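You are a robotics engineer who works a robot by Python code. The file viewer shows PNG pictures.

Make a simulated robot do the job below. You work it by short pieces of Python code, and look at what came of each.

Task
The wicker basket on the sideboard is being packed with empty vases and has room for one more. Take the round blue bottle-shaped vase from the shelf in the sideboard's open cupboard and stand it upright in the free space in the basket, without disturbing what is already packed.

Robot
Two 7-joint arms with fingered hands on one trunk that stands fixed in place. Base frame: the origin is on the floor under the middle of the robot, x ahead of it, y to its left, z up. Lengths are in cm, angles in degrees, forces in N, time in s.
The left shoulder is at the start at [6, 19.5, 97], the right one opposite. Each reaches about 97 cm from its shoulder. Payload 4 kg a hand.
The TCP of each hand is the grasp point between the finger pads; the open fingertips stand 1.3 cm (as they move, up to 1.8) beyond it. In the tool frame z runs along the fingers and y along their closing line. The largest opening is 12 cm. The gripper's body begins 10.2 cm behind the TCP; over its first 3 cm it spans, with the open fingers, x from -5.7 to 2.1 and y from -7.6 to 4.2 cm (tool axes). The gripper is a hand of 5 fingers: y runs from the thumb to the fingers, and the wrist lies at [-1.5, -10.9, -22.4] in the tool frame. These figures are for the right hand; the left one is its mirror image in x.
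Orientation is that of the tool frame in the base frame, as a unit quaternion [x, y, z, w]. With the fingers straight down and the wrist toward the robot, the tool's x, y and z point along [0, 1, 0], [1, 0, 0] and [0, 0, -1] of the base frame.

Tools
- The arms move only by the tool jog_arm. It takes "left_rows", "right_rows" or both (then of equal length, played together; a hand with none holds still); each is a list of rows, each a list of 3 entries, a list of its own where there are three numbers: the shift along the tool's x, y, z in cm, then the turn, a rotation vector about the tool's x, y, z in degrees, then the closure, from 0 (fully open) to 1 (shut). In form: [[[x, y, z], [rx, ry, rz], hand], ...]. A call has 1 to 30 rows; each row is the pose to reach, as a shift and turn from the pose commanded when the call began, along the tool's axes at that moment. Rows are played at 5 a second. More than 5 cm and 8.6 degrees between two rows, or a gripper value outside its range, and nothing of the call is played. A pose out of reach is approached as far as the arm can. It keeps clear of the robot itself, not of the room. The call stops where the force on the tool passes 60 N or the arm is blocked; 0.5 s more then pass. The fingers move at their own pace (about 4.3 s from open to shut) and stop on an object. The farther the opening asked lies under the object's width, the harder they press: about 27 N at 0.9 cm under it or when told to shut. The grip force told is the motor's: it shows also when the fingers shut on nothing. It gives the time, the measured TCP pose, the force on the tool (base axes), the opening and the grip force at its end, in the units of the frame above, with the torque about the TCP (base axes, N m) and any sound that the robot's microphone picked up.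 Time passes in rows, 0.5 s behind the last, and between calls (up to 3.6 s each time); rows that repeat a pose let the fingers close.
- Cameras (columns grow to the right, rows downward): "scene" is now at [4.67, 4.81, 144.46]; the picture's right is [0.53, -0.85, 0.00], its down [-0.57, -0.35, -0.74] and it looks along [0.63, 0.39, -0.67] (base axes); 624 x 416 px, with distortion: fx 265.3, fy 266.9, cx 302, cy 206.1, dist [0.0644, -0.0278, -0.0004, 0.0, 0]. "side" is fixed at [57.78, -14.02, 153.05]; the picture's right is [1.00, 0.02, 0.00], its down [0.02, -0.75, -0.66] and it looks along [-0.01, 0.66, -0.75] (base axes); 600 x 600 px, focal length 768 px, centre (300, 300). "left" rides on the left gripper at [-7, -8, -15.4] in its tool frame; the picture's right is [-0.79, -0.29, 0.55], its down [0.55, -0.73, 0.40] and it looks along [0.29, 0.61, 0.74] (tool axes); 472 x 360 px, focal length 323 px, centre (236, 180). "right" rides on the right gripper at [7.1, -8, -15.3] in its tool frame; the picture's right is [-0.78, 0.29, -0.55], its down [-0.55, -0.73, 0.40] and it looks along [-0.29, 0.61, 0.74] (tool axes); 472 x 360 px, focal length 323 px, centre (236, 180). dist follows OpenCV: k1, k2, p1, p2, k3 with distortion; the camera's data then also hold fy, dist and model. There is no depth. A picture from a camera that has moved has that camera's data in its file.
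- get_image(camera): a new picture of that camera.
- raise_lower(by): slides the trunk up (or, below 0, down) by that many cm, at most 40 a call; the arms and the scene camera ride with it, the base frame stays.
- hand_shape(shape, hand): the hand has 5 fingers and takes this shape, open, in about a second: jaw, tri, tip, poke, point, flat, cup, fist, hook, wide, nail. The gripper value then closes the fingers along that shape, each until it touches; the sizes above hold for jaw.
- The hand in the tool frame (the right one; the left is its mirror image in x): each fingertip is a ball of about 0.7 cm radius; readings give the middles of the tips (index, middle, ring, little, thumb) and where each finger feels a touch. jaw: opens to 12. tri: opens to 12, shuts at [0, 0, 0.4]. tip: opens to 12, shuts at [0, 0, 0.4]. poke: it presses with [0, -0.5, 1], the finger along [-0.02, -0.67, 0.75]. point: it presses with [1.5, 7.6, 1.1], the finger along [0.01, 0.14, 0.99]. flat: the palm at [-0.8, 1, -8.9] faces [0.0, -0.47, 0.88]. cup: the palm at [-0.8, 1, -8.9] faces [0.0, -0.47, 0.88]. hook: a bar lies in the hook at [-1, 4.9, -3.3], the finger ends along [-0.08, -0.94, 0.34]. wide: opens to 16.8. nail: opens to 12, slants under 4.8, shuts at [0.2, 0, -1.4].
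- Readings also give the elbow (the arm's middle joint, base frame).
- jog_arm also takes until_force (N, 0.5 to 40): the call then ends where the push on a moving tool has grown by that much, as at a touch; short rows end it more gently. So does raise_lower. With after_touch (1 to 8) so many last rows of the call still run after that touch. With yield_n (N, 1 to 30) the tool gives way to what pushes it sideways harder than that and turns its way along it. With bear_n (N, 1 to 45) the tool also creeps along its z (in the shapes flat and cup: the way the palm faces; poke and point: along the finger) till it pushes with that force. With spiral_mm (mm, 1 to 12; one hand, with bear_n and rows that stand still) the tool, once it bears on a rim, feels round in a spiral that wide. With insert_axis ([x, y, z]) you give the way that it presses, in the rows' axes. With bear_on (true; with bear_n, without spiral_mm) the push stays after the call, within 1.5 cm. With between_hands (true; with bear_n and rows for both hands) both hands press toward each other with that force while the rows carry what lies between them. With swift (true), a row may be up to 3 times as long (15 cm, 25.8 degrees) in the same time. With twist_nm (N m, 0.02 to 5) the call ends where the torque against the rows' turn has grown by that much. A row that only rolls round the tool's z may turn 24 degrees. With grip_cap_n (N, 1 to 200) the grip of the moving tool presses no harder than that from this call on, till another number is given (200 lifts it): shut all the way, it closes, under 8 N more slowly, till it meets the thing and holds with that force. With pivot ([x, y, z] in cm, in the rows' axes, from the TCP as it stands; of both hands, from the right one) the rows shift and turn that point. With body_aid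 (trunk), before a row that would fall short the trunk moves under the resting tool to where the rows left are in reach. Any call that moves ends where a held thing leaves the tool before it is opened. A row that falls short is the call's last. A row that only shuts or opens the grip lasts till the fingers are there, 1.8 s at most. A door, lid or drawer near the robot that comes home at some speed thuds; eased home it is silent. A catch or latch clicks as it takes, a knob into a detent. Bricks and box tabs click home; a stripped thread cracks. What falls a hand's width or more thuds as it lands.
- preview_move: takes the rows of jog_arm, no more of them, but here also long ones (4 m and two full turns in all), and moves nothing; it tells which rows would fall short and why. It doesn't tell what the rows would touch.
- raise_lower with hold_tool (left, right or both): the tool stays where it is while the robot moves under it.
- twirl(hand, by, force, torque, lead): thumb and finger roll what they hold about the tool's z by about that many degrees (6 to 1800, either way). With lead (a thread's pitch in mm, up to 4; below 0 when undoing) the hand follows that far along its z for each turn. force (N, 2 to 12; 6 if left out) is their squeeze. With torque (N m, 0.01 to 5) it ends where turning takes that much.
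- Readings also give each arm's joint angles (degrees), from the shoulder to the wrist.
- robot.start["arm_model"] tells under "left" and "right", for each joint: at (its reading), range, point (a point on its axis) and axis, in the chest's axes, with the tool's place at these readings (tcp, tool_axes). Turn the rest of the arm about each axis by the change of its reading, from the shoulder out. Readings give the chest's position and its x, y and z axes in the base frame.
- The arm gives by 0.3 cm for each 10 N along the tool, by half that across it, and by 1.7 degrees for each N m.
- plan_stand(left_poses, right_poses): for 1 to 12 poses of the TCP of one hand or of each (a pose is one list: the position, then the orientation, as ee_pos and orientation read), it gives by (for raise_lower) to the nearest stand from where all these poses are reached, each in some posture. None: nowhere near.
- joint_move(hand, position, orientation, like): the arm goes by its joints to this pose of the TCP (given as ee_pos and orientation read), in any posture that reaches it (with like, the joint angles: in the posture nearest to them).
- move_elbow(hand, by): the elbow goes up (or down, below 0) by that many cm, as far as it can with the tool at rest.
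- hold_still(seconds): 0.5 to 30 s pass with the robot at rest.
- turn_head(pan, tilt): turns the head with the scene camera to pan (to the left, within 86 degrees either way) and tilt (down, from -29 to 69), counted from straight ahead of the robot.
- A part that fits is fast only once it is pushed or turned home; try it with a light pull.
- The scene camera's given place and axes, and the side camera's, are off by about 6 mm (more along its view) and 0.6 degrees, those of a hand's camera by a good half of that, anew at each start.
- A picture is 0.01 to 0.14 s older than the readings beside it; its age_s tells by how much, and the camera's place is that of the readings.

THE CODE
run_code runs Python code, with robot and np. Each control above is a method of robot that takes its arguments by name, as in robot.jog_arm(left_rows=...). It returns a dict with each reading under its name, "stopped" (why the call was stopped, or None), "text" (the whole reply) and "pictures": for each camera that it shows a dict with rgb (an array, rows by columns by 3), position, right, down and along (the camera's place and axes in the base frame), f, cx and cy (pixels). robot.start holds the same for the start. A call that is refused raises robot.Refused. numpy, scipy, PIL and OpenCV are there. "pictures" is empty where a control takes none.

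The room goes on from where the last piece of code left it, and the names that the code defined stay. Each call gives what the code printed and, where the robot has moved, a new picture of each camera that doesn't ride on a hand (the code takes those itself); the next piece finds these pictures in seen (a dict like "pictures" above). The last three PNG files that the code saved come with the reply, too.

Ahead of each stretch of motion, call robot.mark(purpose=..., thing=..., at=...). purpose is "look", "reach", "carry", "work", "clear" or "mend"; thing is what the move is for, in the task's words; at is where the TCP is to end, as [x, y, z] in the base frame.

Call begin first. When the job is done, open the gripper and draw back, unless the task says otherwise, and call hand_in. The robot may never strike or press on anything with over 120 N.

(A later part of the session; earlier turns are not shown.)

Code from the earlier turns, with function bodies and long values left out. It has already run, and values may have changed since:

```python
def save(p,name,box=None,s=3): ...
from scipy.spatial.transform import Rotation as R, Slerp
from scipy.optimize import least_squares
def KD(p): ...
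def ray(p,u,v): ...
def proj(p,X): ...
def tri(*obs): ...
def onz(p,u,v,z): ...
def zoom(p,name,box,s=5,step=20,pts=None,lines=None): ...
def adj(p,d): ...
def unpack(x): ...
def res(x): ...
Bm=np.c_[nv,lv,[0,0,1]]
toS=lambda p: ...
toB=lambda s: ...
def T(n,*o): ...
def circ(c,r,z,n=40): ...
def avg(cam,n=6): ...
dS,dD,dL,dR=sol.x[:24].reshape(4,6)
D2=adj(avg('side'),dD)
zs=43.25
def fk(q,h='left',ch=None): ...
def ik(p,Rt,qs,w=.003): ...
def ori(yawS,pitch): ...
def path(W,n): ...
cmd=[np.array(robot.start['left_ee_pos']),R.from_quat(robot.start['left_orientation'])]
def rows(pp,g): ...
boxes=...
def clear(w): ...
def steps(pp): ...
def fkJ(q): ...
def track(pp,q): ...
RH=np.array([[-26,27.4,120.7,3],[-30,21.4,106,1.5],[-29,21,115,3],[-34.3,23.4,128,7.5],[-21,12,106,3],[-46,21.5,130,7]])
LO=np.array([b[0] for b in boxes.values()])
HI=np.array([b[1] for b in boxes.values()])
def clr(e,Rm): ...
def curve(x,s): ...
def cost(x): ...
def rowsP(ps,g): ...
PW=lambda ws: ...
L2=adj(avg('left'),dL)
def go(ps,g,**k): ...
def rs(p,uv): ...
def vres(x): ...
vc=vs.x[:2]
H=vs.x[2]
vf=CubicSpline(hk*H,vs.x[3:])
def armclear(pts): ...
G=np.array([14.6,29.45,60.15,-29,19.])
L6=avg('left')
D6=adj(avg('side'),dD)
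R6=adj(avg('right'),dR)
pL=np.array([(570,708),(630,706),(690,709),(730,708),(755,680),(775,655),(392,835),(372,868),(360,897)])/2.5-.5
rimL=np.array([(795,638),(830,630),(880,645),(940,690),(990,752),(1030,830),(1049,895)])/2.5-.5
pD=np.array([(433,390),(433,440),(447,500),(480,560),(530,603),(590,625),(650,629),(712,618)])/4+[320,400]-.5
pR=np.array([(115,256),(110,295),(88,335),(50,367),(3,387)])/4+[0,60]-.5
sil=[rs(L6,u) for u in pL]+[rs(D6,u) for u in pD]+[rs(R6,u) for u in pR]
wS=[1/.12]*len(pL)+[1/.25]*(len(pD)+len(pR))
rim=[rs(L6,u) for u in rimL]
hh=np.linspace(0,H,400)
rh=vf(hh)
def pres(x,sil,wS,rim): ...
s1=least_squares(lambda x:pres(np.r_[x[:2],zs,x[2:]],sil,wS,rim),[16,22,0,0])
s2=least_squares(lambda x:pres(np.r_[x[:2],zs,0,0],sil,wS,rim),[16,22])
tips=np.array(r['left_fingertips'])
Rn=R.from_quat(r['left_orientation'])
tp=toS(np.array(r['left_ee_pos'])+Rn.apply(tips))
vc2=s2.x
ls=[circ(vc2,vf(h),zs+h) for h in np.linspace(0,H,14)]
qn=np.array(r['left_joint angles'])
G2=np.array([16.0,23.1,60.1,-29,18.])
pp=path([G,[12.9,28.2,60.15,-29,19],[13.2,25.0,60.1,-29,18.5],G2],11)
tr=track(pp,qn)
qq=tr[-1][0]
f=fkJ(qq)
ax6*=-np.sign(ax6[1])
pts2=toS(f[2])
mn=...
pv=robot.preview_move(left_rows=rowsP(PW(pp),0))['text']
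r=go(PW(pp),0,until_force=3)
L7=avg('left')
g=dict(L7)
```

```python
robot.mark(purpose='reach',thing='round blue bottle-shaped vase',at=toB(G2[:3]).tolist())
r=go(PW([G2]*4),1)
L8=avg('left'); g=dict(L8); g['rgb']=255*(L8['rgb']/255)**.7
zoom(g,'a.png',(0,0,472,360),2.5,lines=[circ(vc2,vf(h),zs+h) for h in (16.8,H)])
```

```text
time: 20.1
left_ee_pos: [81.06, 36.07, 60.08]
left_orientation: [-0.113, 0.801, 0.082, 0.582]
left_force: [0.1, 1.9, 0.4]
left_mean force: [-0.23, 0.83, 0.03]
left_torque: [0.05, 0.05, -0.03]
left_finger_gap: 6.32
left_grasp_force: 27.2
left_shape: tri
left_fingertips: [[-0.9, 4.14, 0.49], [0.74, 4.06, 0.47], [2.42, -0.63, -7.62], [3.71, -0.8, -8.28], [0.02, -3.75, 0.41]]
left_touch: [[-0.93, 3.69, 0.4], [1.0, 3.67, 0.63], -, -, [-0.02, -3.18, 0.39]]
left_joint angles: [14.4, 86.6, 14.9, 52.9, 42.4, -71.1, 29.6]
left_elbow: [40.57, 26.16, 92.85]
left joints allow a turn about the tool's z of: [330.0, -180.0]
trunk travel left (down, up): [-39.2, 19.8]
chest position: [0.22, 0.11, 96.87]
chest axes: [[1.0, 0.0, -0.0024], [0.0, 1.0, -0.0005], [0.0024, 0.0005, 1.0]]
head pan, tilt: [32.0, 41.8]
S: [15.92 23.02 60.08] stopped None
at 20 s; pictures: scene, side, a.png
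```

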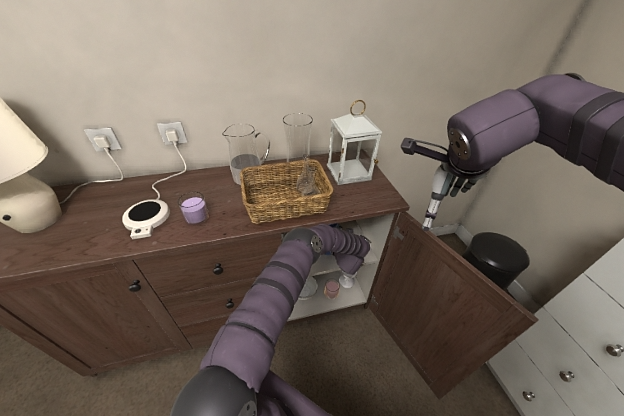

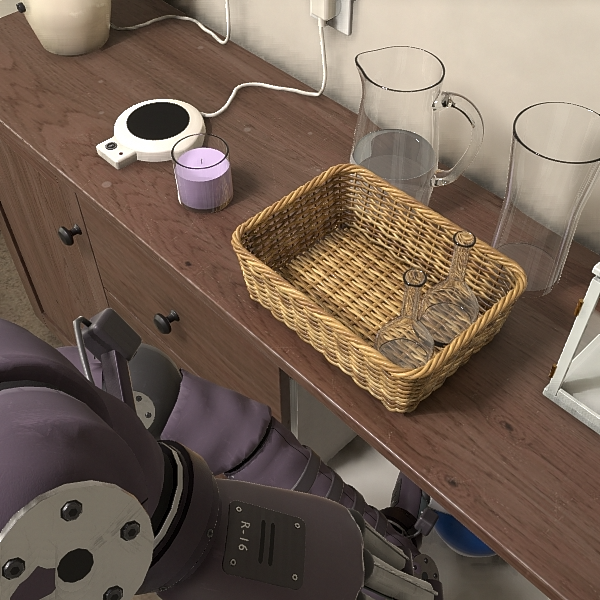

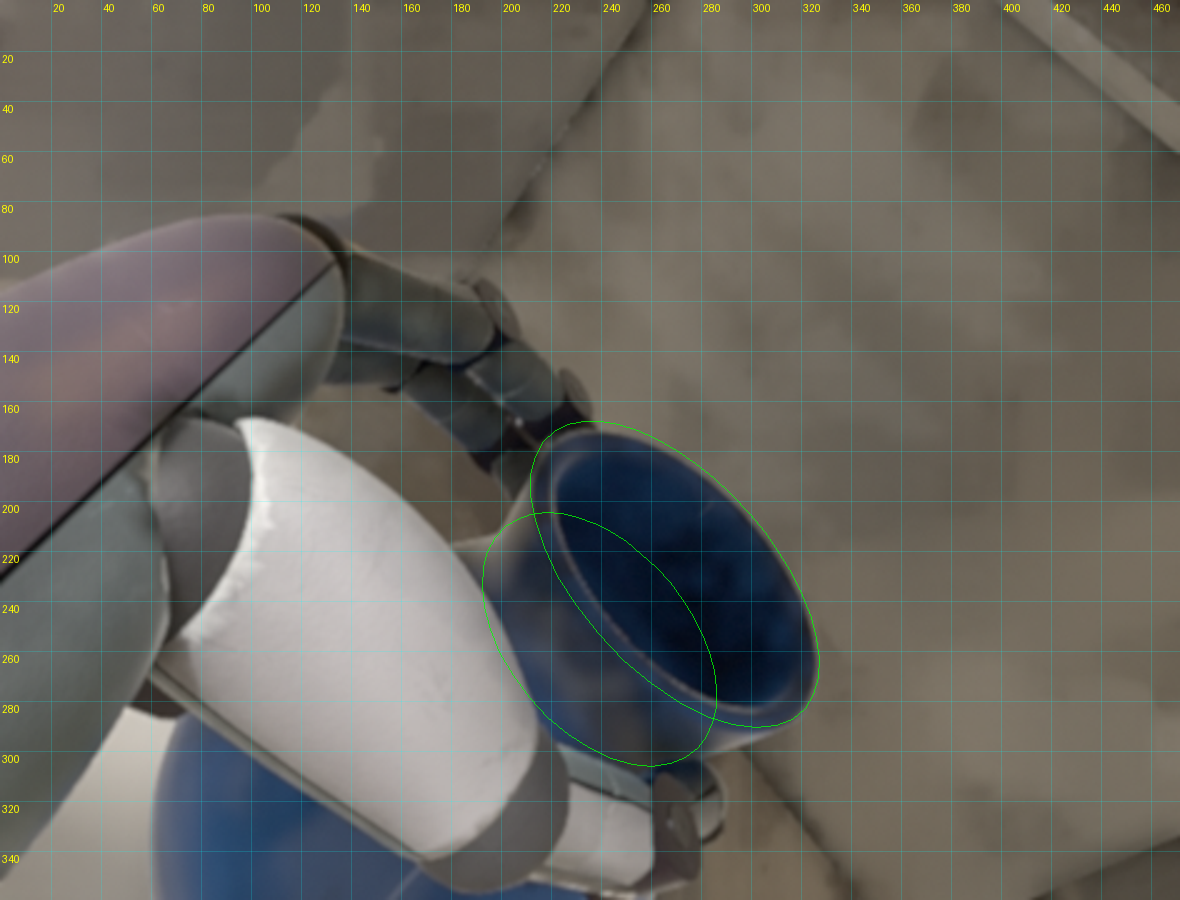

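```python
PL=np.array([12.6,47,98.0,-29,18.])
robot.mark(purpose='carry',thing='round blue bottle-shaped vase',at=toB(PL[:3]).tolist())
A=np.array([11.5,24.3,62.4,-29,18.])
r=go(PW([[15.95,23.1,60.5,-29,18],[15.8,23.1,61.0,-29,18],[15.3,23.2,61.5,-29,18],[14.3,23.5,61.9,-29,18],[13.1,23.8,62.15,-29,18],[12.1,24.1,62.3,-29,18],A]),1)
L9=avg('left'); g=dict(L9); g['rgb']=255*(L9['rgb']/255)**.7
tS=toS(r['left_ee_pos']); off=np.r_[vc2,zs]-[15.92,23.02,60.08]
zoom(g,'a.png',(0,0,472,360),2.5,lines=[circ((tS+off)[:2],vf(h),(tS+off)[2]+h) for h in (16.8,H)])
# basket free space overlay
ls=[circ(PL[:2],vf(h),81+h) for h in (0,8)]+[circ(c,3.9,84.5) for c in([8.65,34.2],[16.68,34.2])]
def rect(a0,a1,b0,b1,z): return toB([[a0,b0,z],[a1,b0,z],[a1,b1,z],[a0,b1,z],[a0,b0,z]])
ls+=[rect(3,22.2,29.2,56.2,89.8),rect(4.3,20.9,30.5,54.9,81)]
zoom(L2,'b.png',(190,50,440,320),4,lines=ls); zoom(D2,'c.png',(210,140,560,440),3,lines=ls)
```

```text
time: 22.0
left_ee_pos: [77.16, 33.87, 62.27]
left_orientation: [-0.114, 0.802, 0.081, 0.581]
left_force: [0.4, -0.4, -8.2]
left_torque: [-0.03, 0.04, -0.01]
left_finger_gap: 6.15
left_grasp_force: 27.3
left_shape: tri
left_fingertips: [[-0.81, 4.05, 0.53], [0.89, 3.86, 0.52], [2.42, -0.59, -7.87], [3.83, -0.6, -8.4], [0.02, -3.8, 0.37]]
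left_touch: [[-0.82, 3.62, 0.34], [0.97, 3.55, 0.59], -, -, [-0.03, -3.3, 0.44]]
left_joint angles: [13.3, 79.5, 14.3, 68.6, 43.8, -78.3, 35.4]
left_elbow: [40.77, 27.08, 97.21]
left joints allow a turn about the tool's z of: [340.0, -190.0]
trunk travel left (down, up): [-39.2, 19.8]
chest position: [0.31, 0.08, 96.76]
chest axes: [[1.0, 0.0, -0.003], [0.0, 1.0, -0.0006], [0.003, 0.0006, 1.0]]
head pan, tilt: [32.0, 41.8]
S: [11.61 24.23 62.27] stopped None
at 22 s; pictures: scene, side, a.png, b.png, c.png
```

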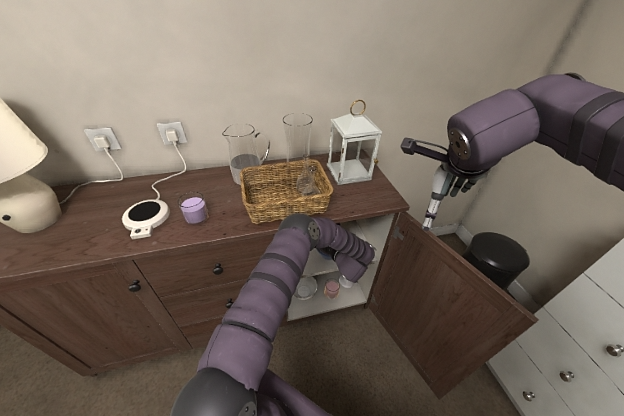

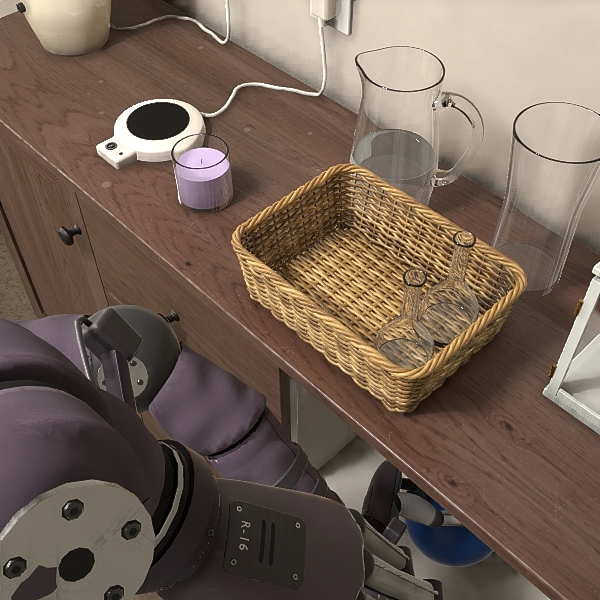

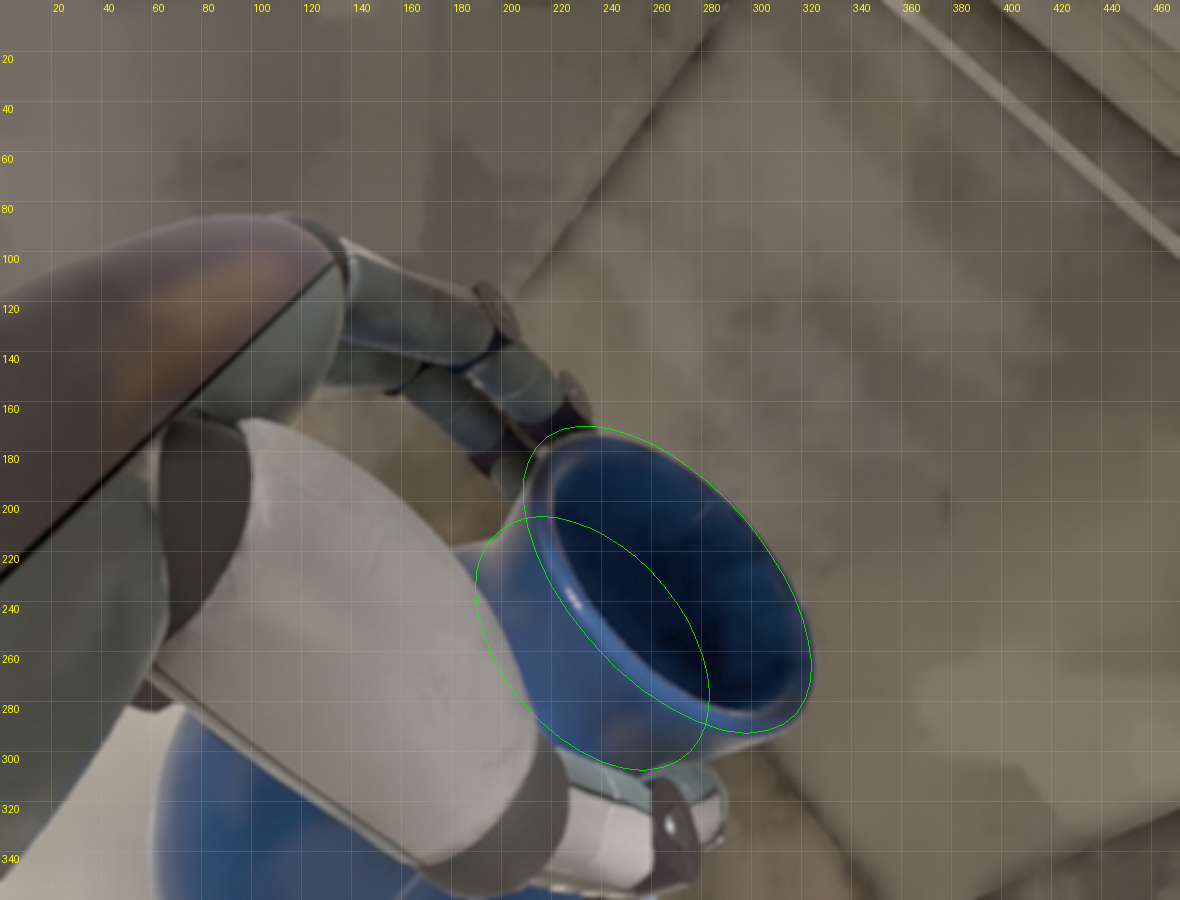

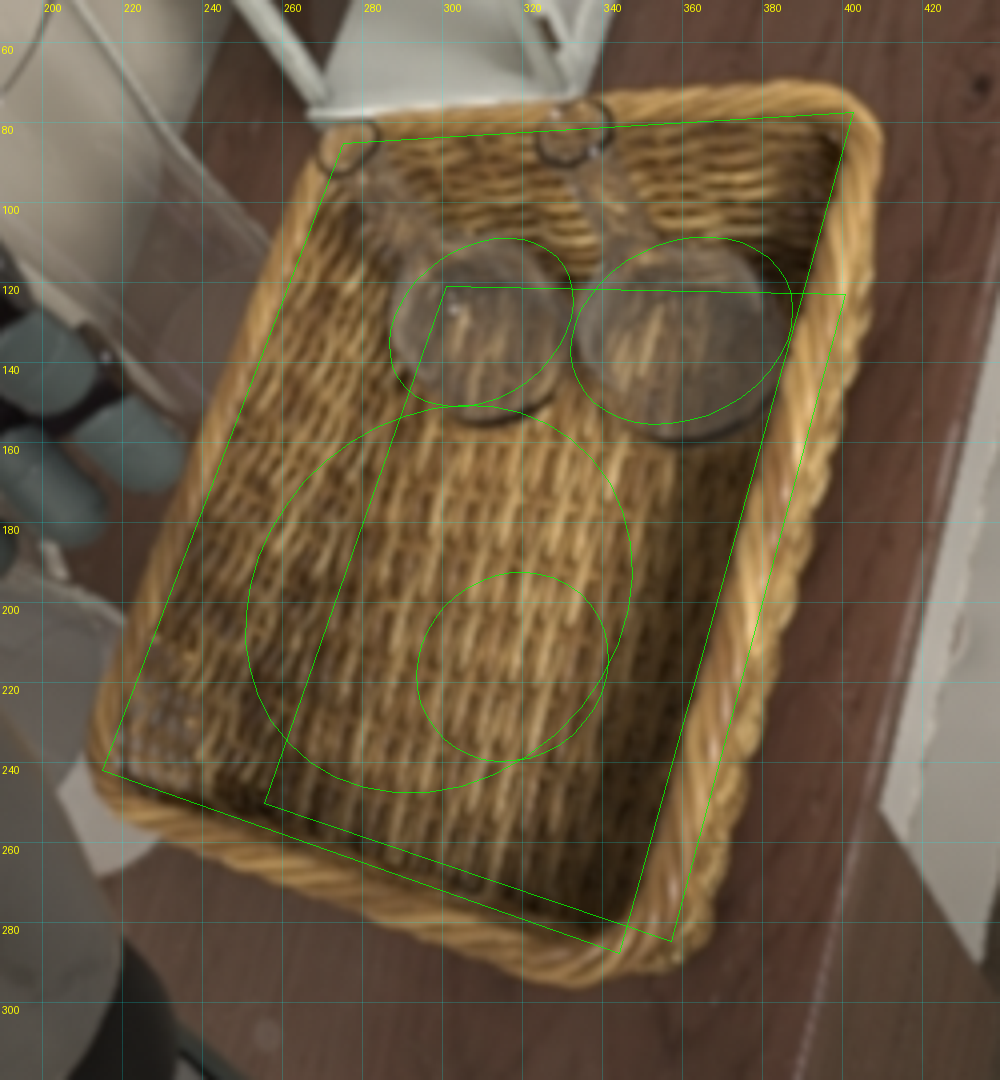

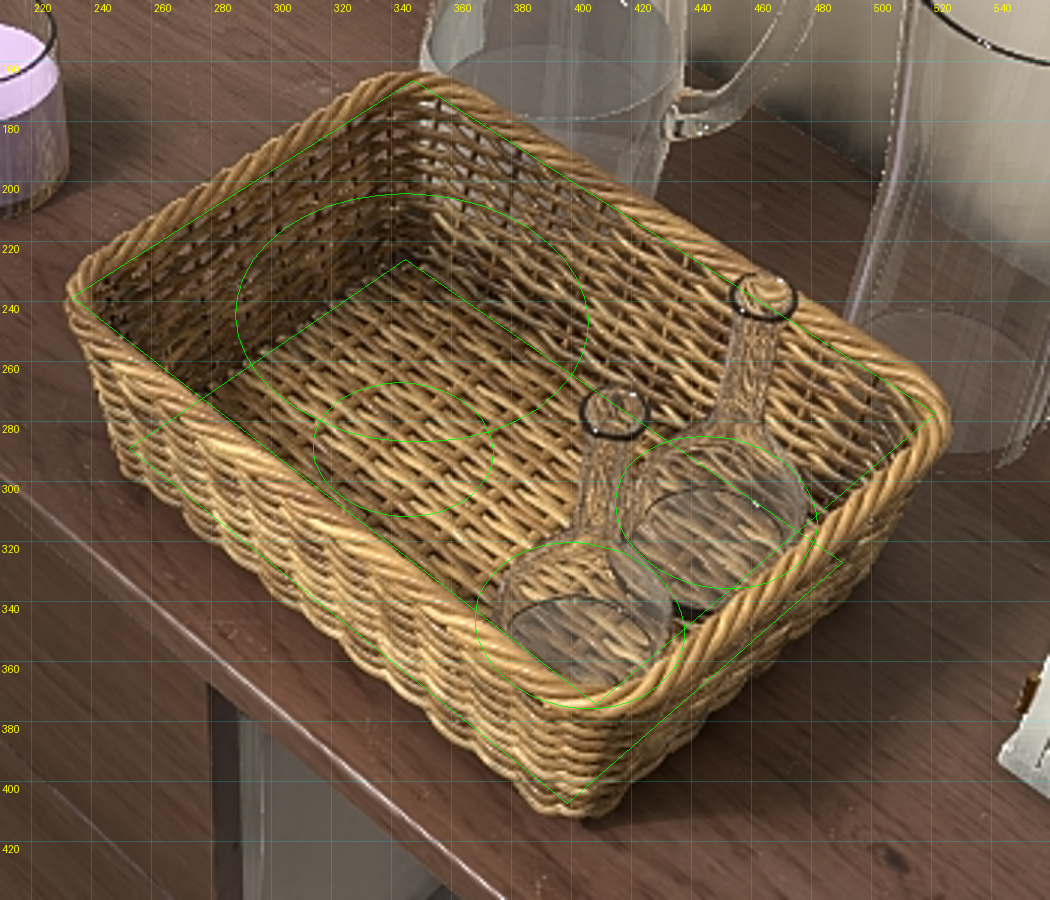

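```python
qn=np.array(r['left_joint angles'])
PL=np.array([12.45,46.35,98.0,-29,18.])
W=[A,[-3,28.5,64,-29,18],[-10.3,33,73,-29,18],[-10.3,37,88,-29,18],[-8,41.5,103,-29,18],[0,45.5,110.5,-29,18],[12.45,46.35,110,-29,18]]
pp=path(W,30); tr=track(pp,qn)
hs=np.linspace(0,H,20); th=np.linspace(0,2*np.pi,36)
VP=np.array([[vf(h)*np.cos(t),vf(h)*np.sin(t),h] for h in hs for t in th])+off
def vclear(w):
    p=VP+w[:3]; d=np.linalg.norm(np.maximum(np.maximum(LO[:,None]-p,p-HI[:,None]),0),axis=2).min(1); return list(boxes)[d.argmin()],round(float(d.min()),1)
sg=None
for w,(q,pts) in zip(pp,tr):
    f=fkJ(q); ax6=f[3][3:,5]@Bm
    if sg is None: sg=-np.sign(ax6[1])
    ax6=ax6*sg; arm=np.r_[np.linspace(pts[3],pts[4]+3*ax6,4),np.linspace(pts[4]+3*ax6,pts[5]+7*ax6,8)]
    dr=(np.linalg.norm(arm[:,None]-RH[:,:3],axis=2)-RH[:,3]-5.5).min()
    print(w[:3].round(),q.round(),'R',dr.round(1),np.round(clr(f[0],f[1]),1),vclear(w),armclear(pts)[1])
print(steps(pp)); print(robot.preview_move(left_rows=rowsP(PW(pp),1))['text'])
```

```text
[11. 24. 62.] [ 13.  80.  14.  70.  44. -79.  36.] R 18.3 [ 4.2 31.3] ('shelf', 2.3) 14.0
[ 9. 25. 62.] [ 13.  79.  14.  73.  44. -82.  38.] R 17.7 [ 5.7 30.7] ('shelf', 2.4) 15.2
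[ 6. 25. 63.] [ 12.  78.  14.  78.  44. -85.  41.] R 16.9 [ 8.  29.9] ('shelf', 2.5) 16.8
[ 3. 26. 63.] [ 11.  77.  14.  84.  45. -89.  44.] R 15.9 [ 8.7 29.1] ('shelf', 2.8) 18.1
[ 1. 27. 63.] [ 10.  76.  15.  90.  46. -92.  47.] R 15.0 [ 8.4 28.6] ('shelf', 3.2) 19.2
[-2. 28. 64.] [ 10.  75.  15.  95.  47. -96.  50.] R 14.3 [ 8.1 28.2] ('shelf', 4.4) 20.2
[-4. 29. 65.] [  9.  74.  16.  99.  48. -99.  52.] R 13.5 [ 8.2 27.4] ('shelf', 6.6) 21.2
[-7. 30. 66.] [   9.   71.   17.  105.   50. -102.   54.] R 12.4 [ 8.6 25.3] ('top', 9.4) 22.4
[-9. 31. 69.] [   8.   68.   18.  111.   53. -105.   56.] R 11.2 [ 8.4 22.8] ('top', 8.1) 23.7
[-10.  33.  72.] [   8.   64.   20.  116.   55. -106.   57.] R 10.2 [ 7.1 20.5] ('top', 7.2) 25.0
[-10.  33.  74.] [   8.   59.   21.  120.   57. -106.   56.] R 9.7 [ 5.8 18.6] ('top', 6.4) 26.2
[-10.  34.  77.] [   8.   54.   22.  124.   58. -106.   55.] R 9.2 [ 5.2 16.7] ('top', 6.4) 27.8
[-10.  35.  80.] [   8.   49.   24.  127.   60. -105.   53.] R 8.6 [ 5.3 14.9] ('top', 5.3) 29.6
[-10.  36.  83.] [   9.   43.   26.  129.   63. -103.   50.] R 8.1 [ 6.1 13.4] ('top', 3.9) 31.6
[-10.  37.  86.] [   9.   36.   28.  131.   65. -101.   47.] R 7.5 [ 6.2 12.5] ('top', 3.2) 33.4
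[-10.  37.  89.] [ 10.  30.  29. 133.  67. -99.  44.] R 6.9 [ 6.2 12.2] ('top', 3.3) 35.0
[-10.  38.  93.] [ 10.  23.  31. 134.  70. -95.  40.] R 6.5 [ 6.6 12. ] ('top', 3.7) 36.0
[-10.  39.  96.] [ 11.  16.  32. 134.  72. -91.  35.] R 7.1 [ 7.  11.3] ('basketF', 3.6) 36.5
[-9. 40. 99.] [ 13.   9.  33. 134.  74. -87.  30.] R 7.2 [7.4 9.8] ('basketF', 3.1) 37.0
[ -8.  41. 101.] [ 14.   3.  33. 133.  76. -82.  24.] R 5.9 [8.3 9. ] ('basketF', 2.8) 37.5
[ -8.  42. 104.] [ 15.  -2.  32. 132.  78. -78.  20.] R 5.5 [9.6 9.1] ('basketF', 2.9) 37.9
[ -6.  43. 106.] [ 16.  -7.  30. 130.  79. -72.  14.] R 6.0 [11.1  9.8] ('basketF', 2.9) 37.9
[ -4.  44. 109.] [ 18. -10.  27. 126.  79. -67.   9.] R 7.4 [12.8  9.7] ('basketF', 1.6) 37.5
[ -1.  45. 110.] [ 19. -10.  25. 123.  79. -63.   5.] R 9.0 [14. 10.] ('basketF', 2.9) 36.5
[  1.  46. 110.] [ 21.  -8.  23. 120.  77. -60.   4.] R 10.1 [14.2 10.6] ('basketF', 3.1) 34.8
[  4.  46. 110.] [ 22.  -6.  21. 116.  76. -58.   4.] R 11.4 [14.6 11.5] ('basketF', 3.0) 32.9
[  7.  46. 110.] [ 23.  -3.  20. 112.  74. -55.   3.] R 13.1 [14.3 12.8] ('basketF', 3.0) 31.0
[ 10.  46. 110.] [ 24.   0.  19. 108.  73. -54.   2.] R 14.6 [12.2 14.1] ('basketF', 4.3) 29.5
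[ 12.  46. 110.] [ 25.   2.  19. 105.  72. -53.   1.] R 15.7 [10.5 15. ] ('glass', 5.2) 28.5
[ 12.  46. 110.] [ 25.   3.  18. 104.  72. -52.   1.] R 16.3 [ 9.6 15.5] ('glass', 5.2) 28.0
(np.float64(3.547141317448592), np.float64(0.0))
every row is in reach
left fingertips at the last pose, as now bent (base frame): [[61.6, 54.1, 110.6], [61.1, 53.9, 109.0], [54.2, 47.2, 110.1], [53.4, 46.9, 109.0], [63.4, 46.5, 109.9]]
at 22 s; pictures: scene, side
```

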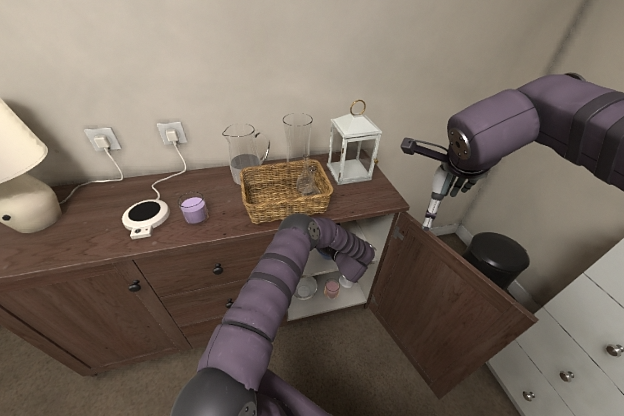

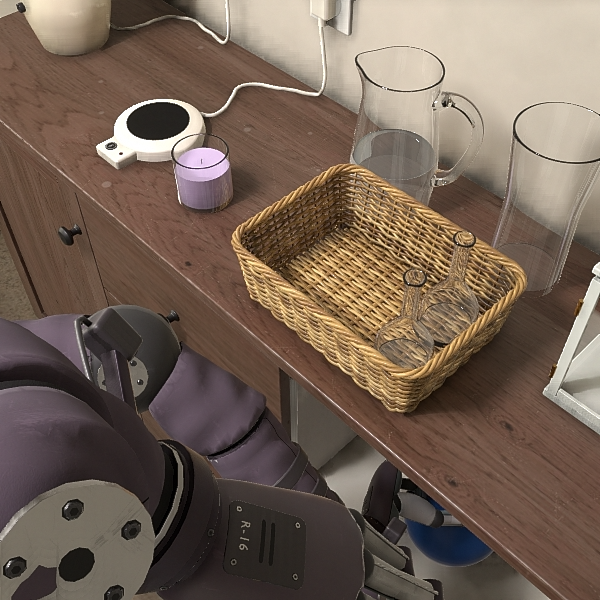

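```python
W=[A,[-3,28.5,64,-29,18],[-11,33,73,-29,18],[-11.3,37,88,-29,18],[-9.5,42.5,105,-29,18],[0,45.8,112.3,-29,18],[12.45,46.35,110,-29,18]]
pp=path(W,30); tr=track(pp,qn); Q=np.array([a for a,b in tr])
pv=robot.preview_move(left_rows=rowsP(PW(pp),1))['text']; print(Q.min(0),Q.max(0),[vclear(w)[1] for w in pp])
assert 'every row' in pv and min(vclear(w)[1] for w in pp[6:])>3
robot.mark(purpose='carry',thing='round blue bottle-shaped vase',at=toB(PL[:3]).tolist())
r=go(PW(pp),1)
def look():
    global Lc,Dc,Sc,vb
    Lc=avg('left'); Dc=adj(avg('side'),dD); Sc=adj(avg('scene'),dS); vb=toS(r['left_ee_pos'])+off
    ls=[circ(vb[:2],vf(h),vb[2]+h) for h in (0,8,H)]+[rect(3,22.2,29.2,56.2,89.8)]+[circ(c,1.3,96.05) for c in([8.65,34.2],[16.68,34.2])]
    zoom(Lc,'a.png',(0,0,472,360),2.2,lines=ls); zoom(Dc,'b.png',(160,0,560,440),2.5,lines=ls); zoom(Sc,'c.png',(200,90,360,250),6,lines=ls)
look()
```

```text
[   7.27  -13.02   13.98   69.74   43.62 -107.16    0.08] [ 24.71  79.64  34.66 135.85  82.27 -52.02  57.09] [2.3, 2.4, 2.5, 2.8, 3.3, 4.8, 7.2, 9.2, 8.2, 7.6, 7.2, 7.1, 5.6, 4.5, 4.2, 4.4, 5.0, 4.7, 4.4, 4.7, 5.2, 4.6, 3.6, 4.6, 4.9, 4.8, 4.4, 4.9, 5.4, 5.2]
time: 29.1
left_ee_pos: [62.05, 50.24, 109.97]
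left_orientation: [-0.113, 0.8, 0.08, 0.583]
left_force: [-0.3, 0.6, -6.9]
left_torque: [0.0, 0.02, 0.03]
left_finger_gap: 6.16
left_grasp_force: 26.9
left_shape: tri
left_fingertips: [[-0.81, 4.05, 0.53], [0.89, 3.86, 0.52], [2.42, -0.59, -7.87], [3.83, -0.6, -8.4], [0.02, -3.8, 0.37]]
left_touch: [[-0.9, 3.68, 0.39], [0.93, 3.53, 0.58], -, -, [0.03, -3.34, 0.36]]
left_joint angles: [8.8, 2.8, 1.4, 104.5, 72.5, -51.4, 1.9]
left_elbow: [11.56, 32.21, 129.86]
left joints allow a turn about the tool's z of: [240.0, -80.0]
trunk travel left (down, up): [-39.2, 19.8]
chest position: [0.22, 0.14, 96.98]
chest axes: [[1.0, 0.0, -0.002], [0.0, 1.0, -0.0011], [0.002, 0.0011, 1.0]]
head pan, tilt: [32.0, 41.8]
S: [ 12.5   46.49 109.97] stopped None
at 29 s; pictures: scene, side, a.png, b.png, c.png
```

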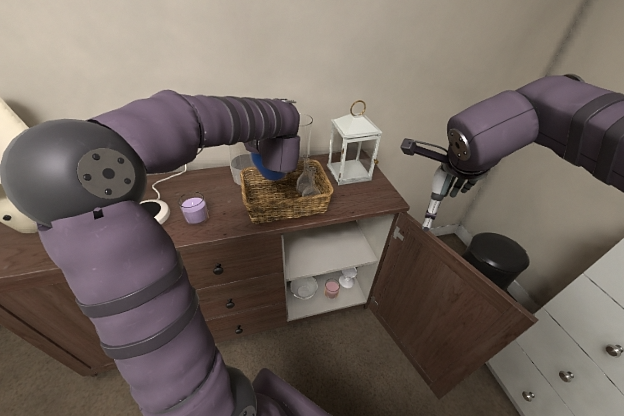

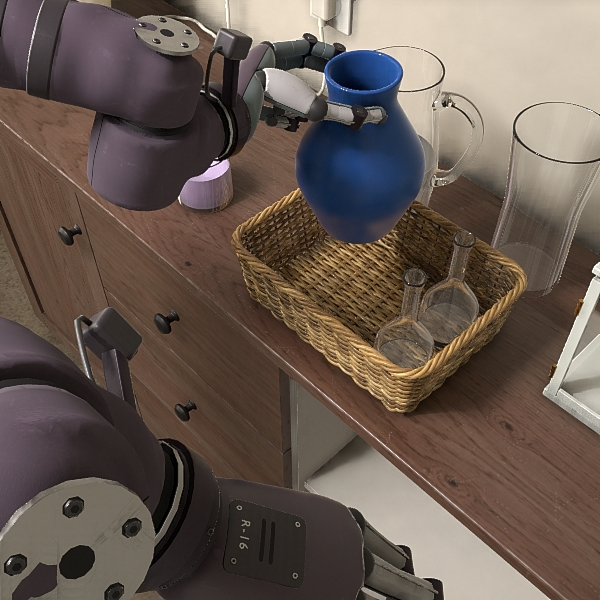

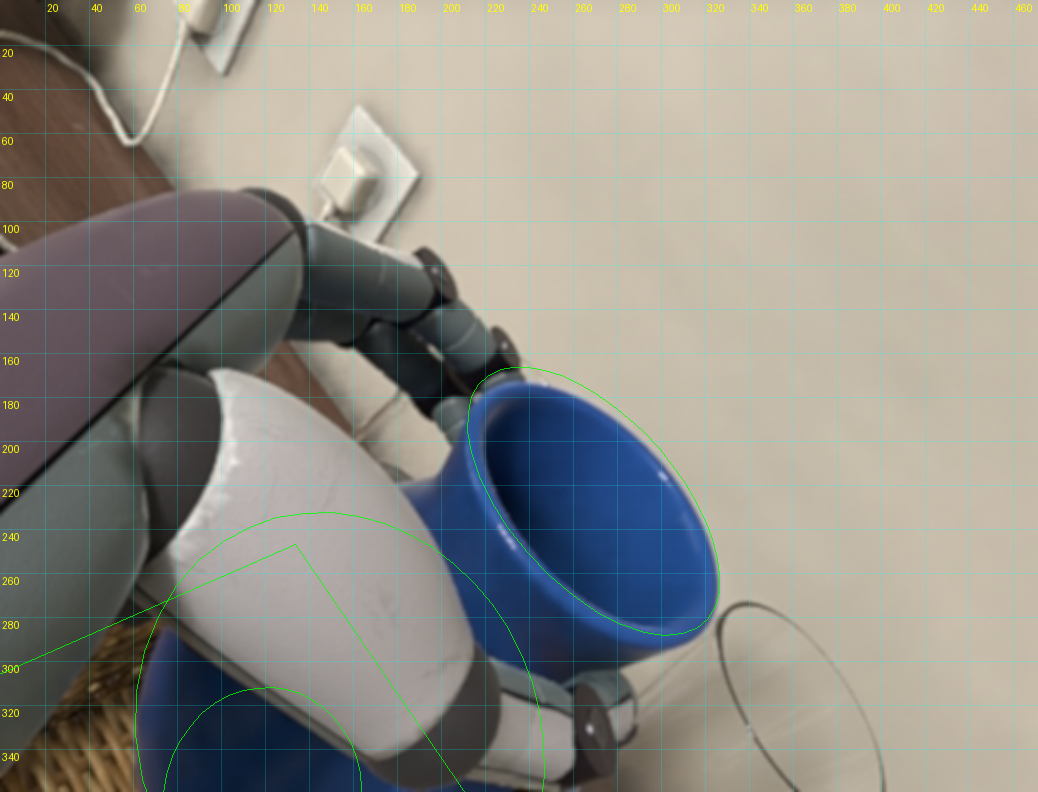

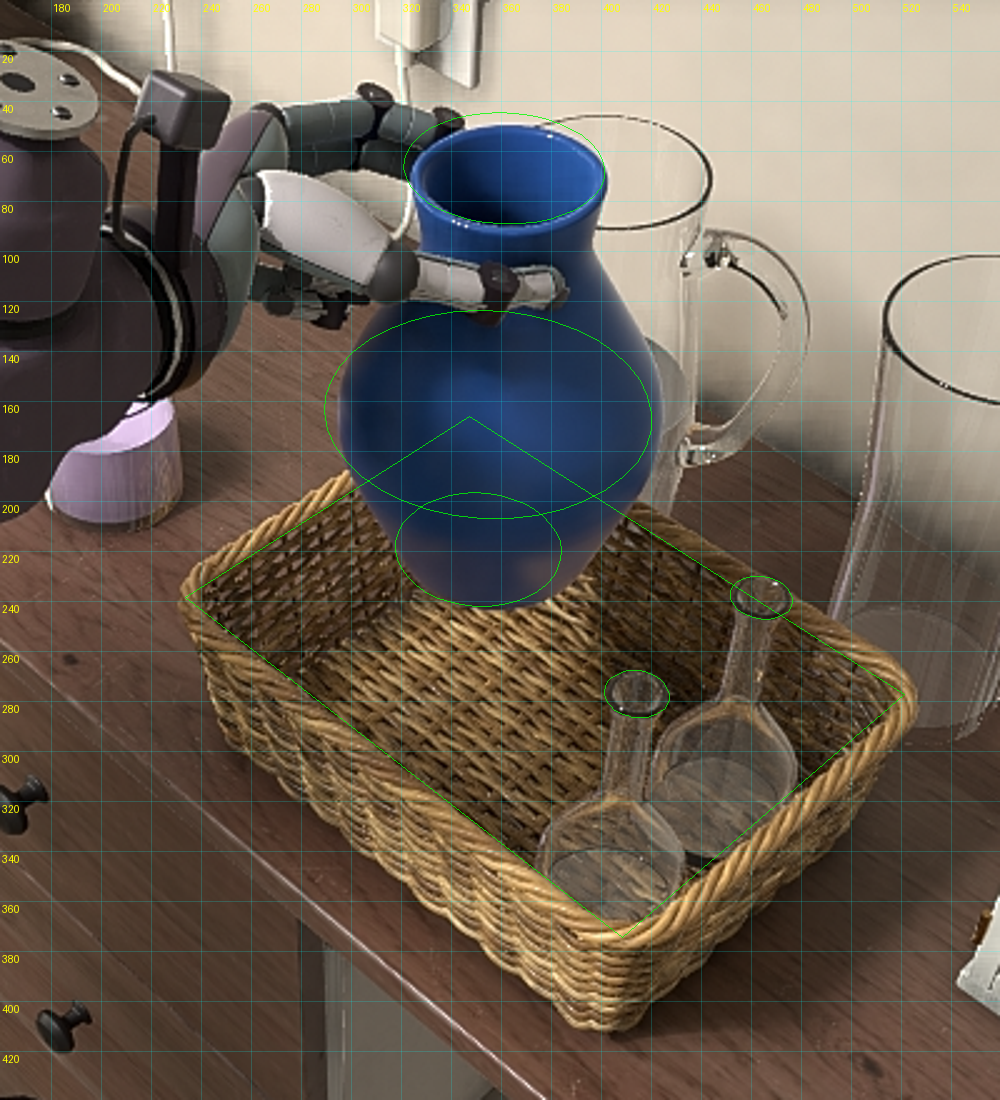

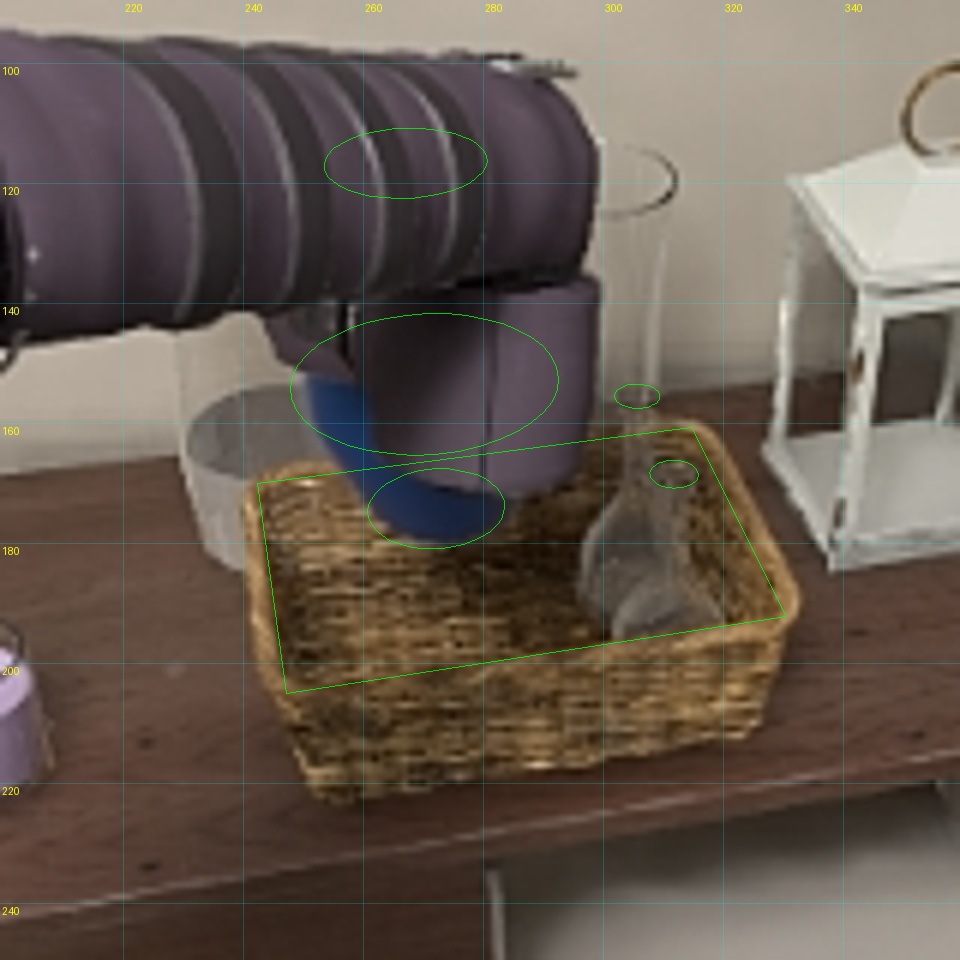

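```python
zz=[109,107.5,106,104.5,103,101.5,100.3,99.5]+list(np.arange(99.2,96.9,-.22))
pp=[[12.15 if i else 12.3,46.5,z,-29,18] for i,z in enumerate(zz)]
robot.mark(purpose='carry',thing='round blue bottle-shaped vase',at=toB([12.15,46.5,97.9]).tolist())
r=go(PW(pp),1,until_force=4.5)
look()
```

```text
time: 36.1
left_ee_pos: [61.7, 49.94, 97.55]
left_orientation: [-0.113, 0.801, 0.082, 0.582]
left_force: [0.4, 0.0, -3.7]
left_torque: [0.1, 0.06, 0.01]
left_finger_gap: 6.16
left_grasp_force: 26.3
left_shape: tri
left_fingertips: [[-0.89, 3.97, 0.49], [0.79, 3.93, 0.59], [2.42, -0.59, -7.87], [3.83, -0.6, -8.4], [-0.15, -3.73, 0.36]]
left_touch: [[-0.91, 3.61, 0.38], [0.94, 3.65, 0.54], -, -, [-0.09, -3.27, 0.44]]
left_joint angles: [10.7, 13.4, -0.5, 114.0, 56.4, -57.1, 26.1]
left_elbow: [17.28, 32.82, 127.58]
left joints allow a turn about the tool's z of: [260.0, -90.0]
trunk travel left (down, up): [-39.2, 19.8]
chest position: [0.21, 0.13, 96.98]
chest axes: [[1.0, 0.0, -0.002], [0.0, 1.0, -0.001], [0.002, 0.001, 1.0]]
head pan, tilt: [32.0, 41.8]
stopped in row 19 (left hand): the force on the tool changed by as much as was asked; the commanded pose now lies on the row's line, as far along as the tool got
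S: [12.04 46.52 97.55] stopped stopped in row 19 (left hand): the force on the tool changed by as much as was asked; the commanded pose now lies on the row's line, as far along as the tool got
at 36 s; pictures: scene, side, a.png, b.png, c.png
```

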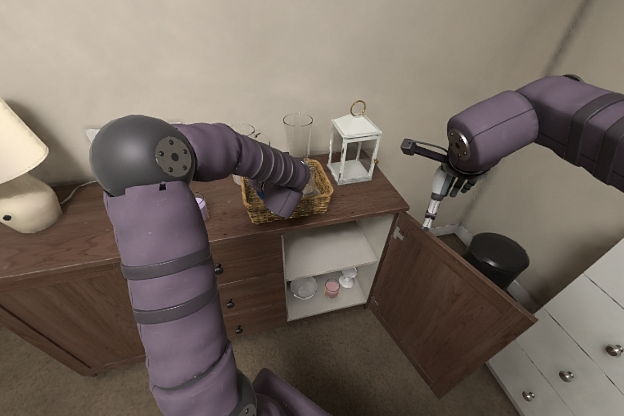

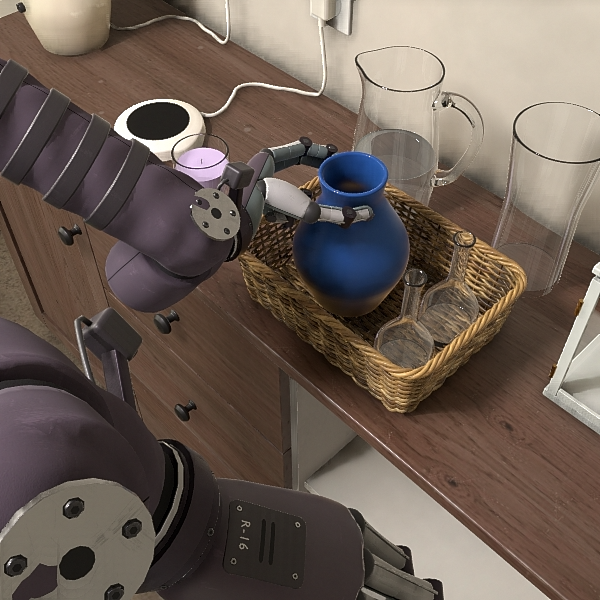

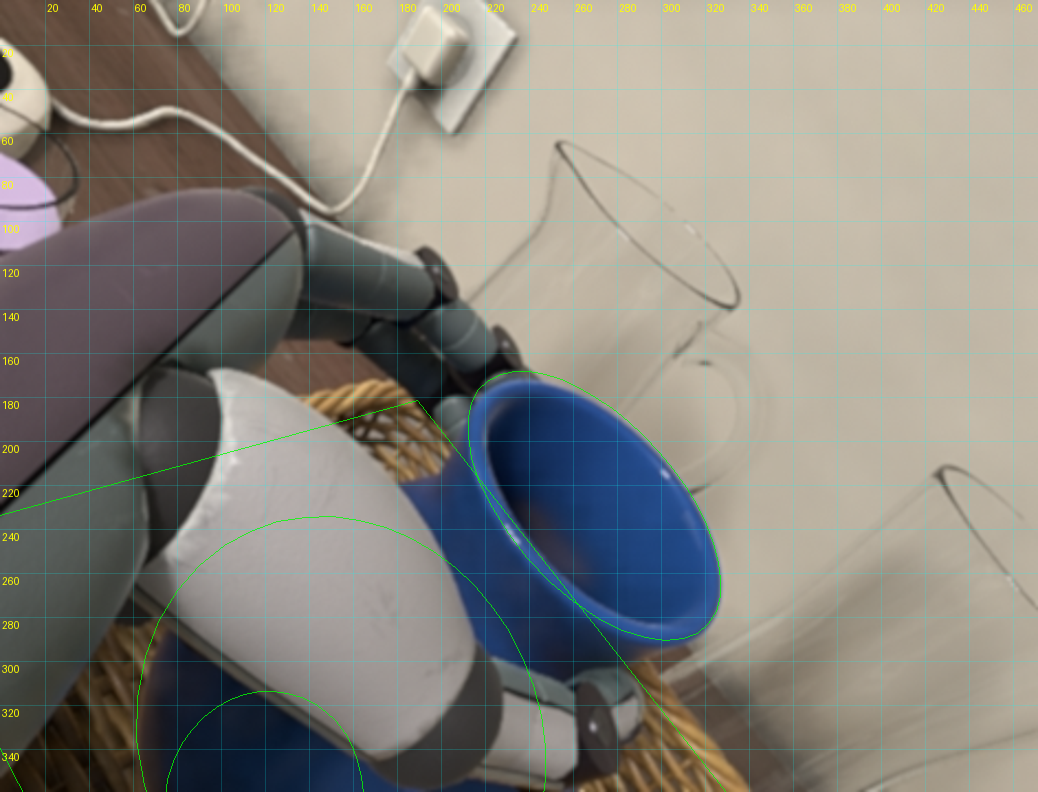

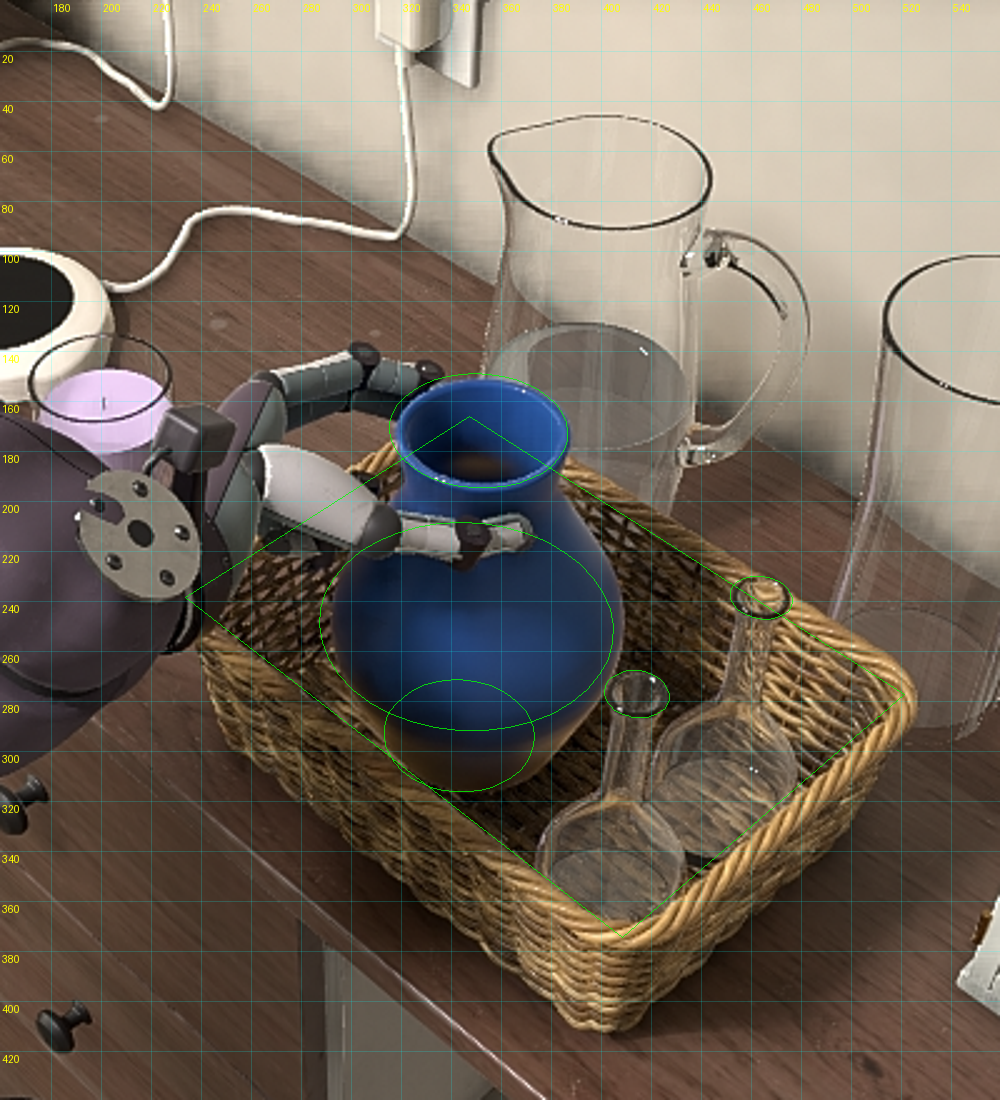

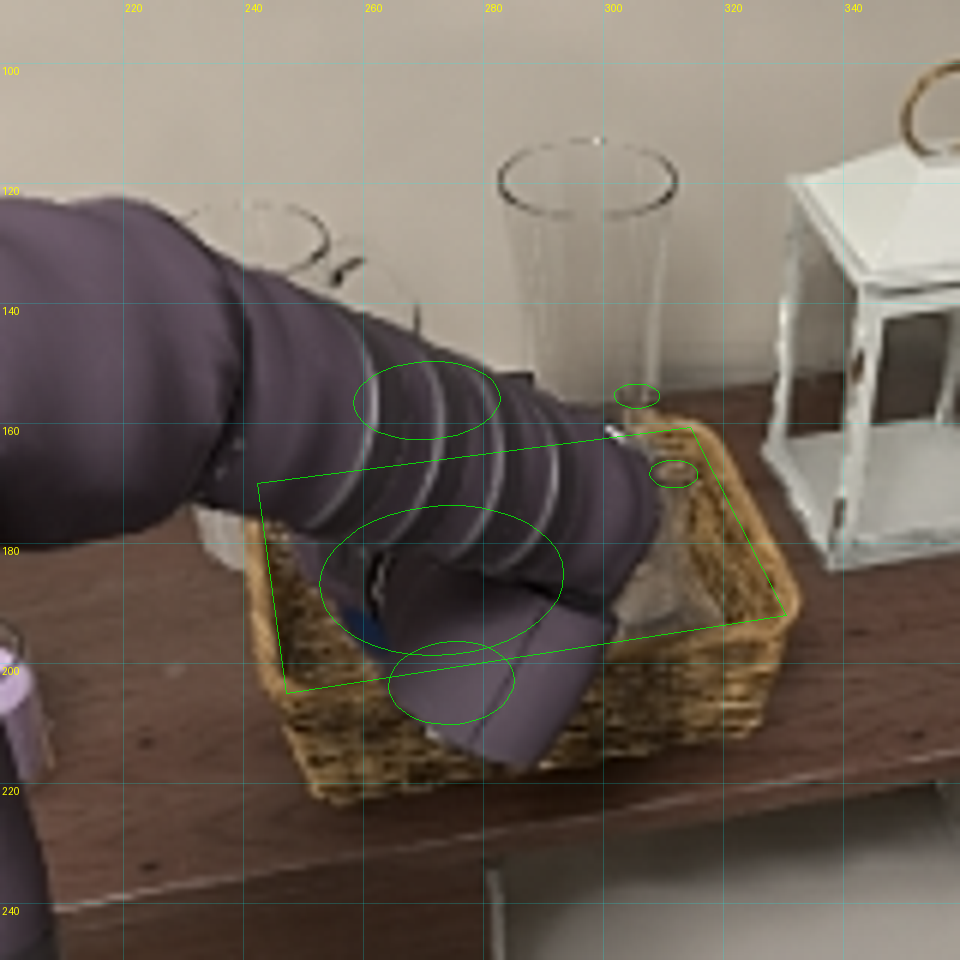

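```python
now=np.r_[toS(cmd[0]),-29,18]; now[2]-=.1
E=np.array([-1.5,52,109,-29,18.])
robot.mark(purpose='clear',thing='round blue bottle-shaped vase',at=toB(E[:3]).tolist())
r=go([(cmd[0]-[0,0,.1],cmd[1])]*3,0)
assert r['left_finger_gap']>10
pp=path([now,[5.5,49.9,101,-29,18],E],10)
pv=robot.preview_move(left_rows=rowsP(PW(pp),0))['text']; assert 'every row' in pv, pv
r=go(PW(pp),0)
Lc=avg('left'); Dc=adj(avg('side'),dD); Sc=adj(avg('scene'),dS)
ls=[circ([12.7,46.4],vf(h),80.7+h) for h in (0,8,H)]+[rect(3,22.2,29.2,56.2,89.8)]+[circ(c,1.3,96.05) for c in([8.65,34.2],[16.68,34.2])]
zoom(Lc,'a.png',(0,0,472,360),2.2,lines=ls); zoom(Dc,'b.png',(160,0,560,440),2.5,lines=ls)
```

```text
time: 37.3
left_ee_pos: [61.6, 50.0, 97.56]
left_orientation: [-0.114, 0.799, 0.08, 0.585]
left_force: [-0.4, 0.6, -0.2]
left_mean force: [0.22, 0.22, -0.5]
left_torque: [0.03, 0.02, 0.0]
left_finger_gap: 11.19
left_grasp_force: 0.0
left_shape: tri
left_fingertips: [[-0.88, 6.77, 0.47], [0.84, 6.74, 0.47], [2.39, -1.05, -6.68], [3.69, -1.1, -7.4], [-0.01, -6.69, 0.12]]
left_joint angles: [10.6, 13.5, -0.4, 114.0, 56.5, -57.3, 26.4]
left_elbow: [17.74, 32.97, 127.71]
left joints allow a turn about the tool's z of: [360.0, -90.0]
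trunk travel left (down, up): [-39.2, 19.8]
chest position: [0.19, 0.1, 96.99]
chest axes: [[1.0, 0.0, -0.0017], [0.0, 1.0, -0.0008], [0.0017, 0.0008, 1.0]]
head pan, tilt: [32.0, 41.8]
S: [12.01 46.64 97.56] stopped None
time: 40.2
left_ee_pos: [48.34, 44.25, 108.9]
left_orientation: [-0.113, 0.8, 0.082, 0.583]
left_force: [-0.6, 0.9, -0.2]
left_torque: [-0.01, -0.01, 0.01]
left_finger_gap: 11.26
left_grasp_force: 0.0
left_shape: tri
left_fingertips: [[-0.88, 6.77, 0.47], [0.84, 6.74, 0.47], [2.4, -1.0, -6.58], [3.82, -1.05, -7.36], [-0.01, -6.69, 0.12]]
left_joint angles: [5.8, -18.7, 4.8, 130.3, 74.1, -57.7, 5.1]
left_elbow: [-1.77, 30.39, 130.08]
left joints allow a turn about the tool's z of: [50.0, -280.0]
trunk travel left (down, up): [-39.2, 19.8]
chest position: [0.18, -0.03, 96.92]
chest axes: [[1.0, 0.0, -0.0011], [0.0, 1.0, -0.0006], [0.0011, 0.0006, 1.0]]
head pan, tilt: [32.0, 41.8]
S: [ -1.43  51.95 108.9 ] stopped None
at 46 s; pictures: scene, side, a.png, b.png
```

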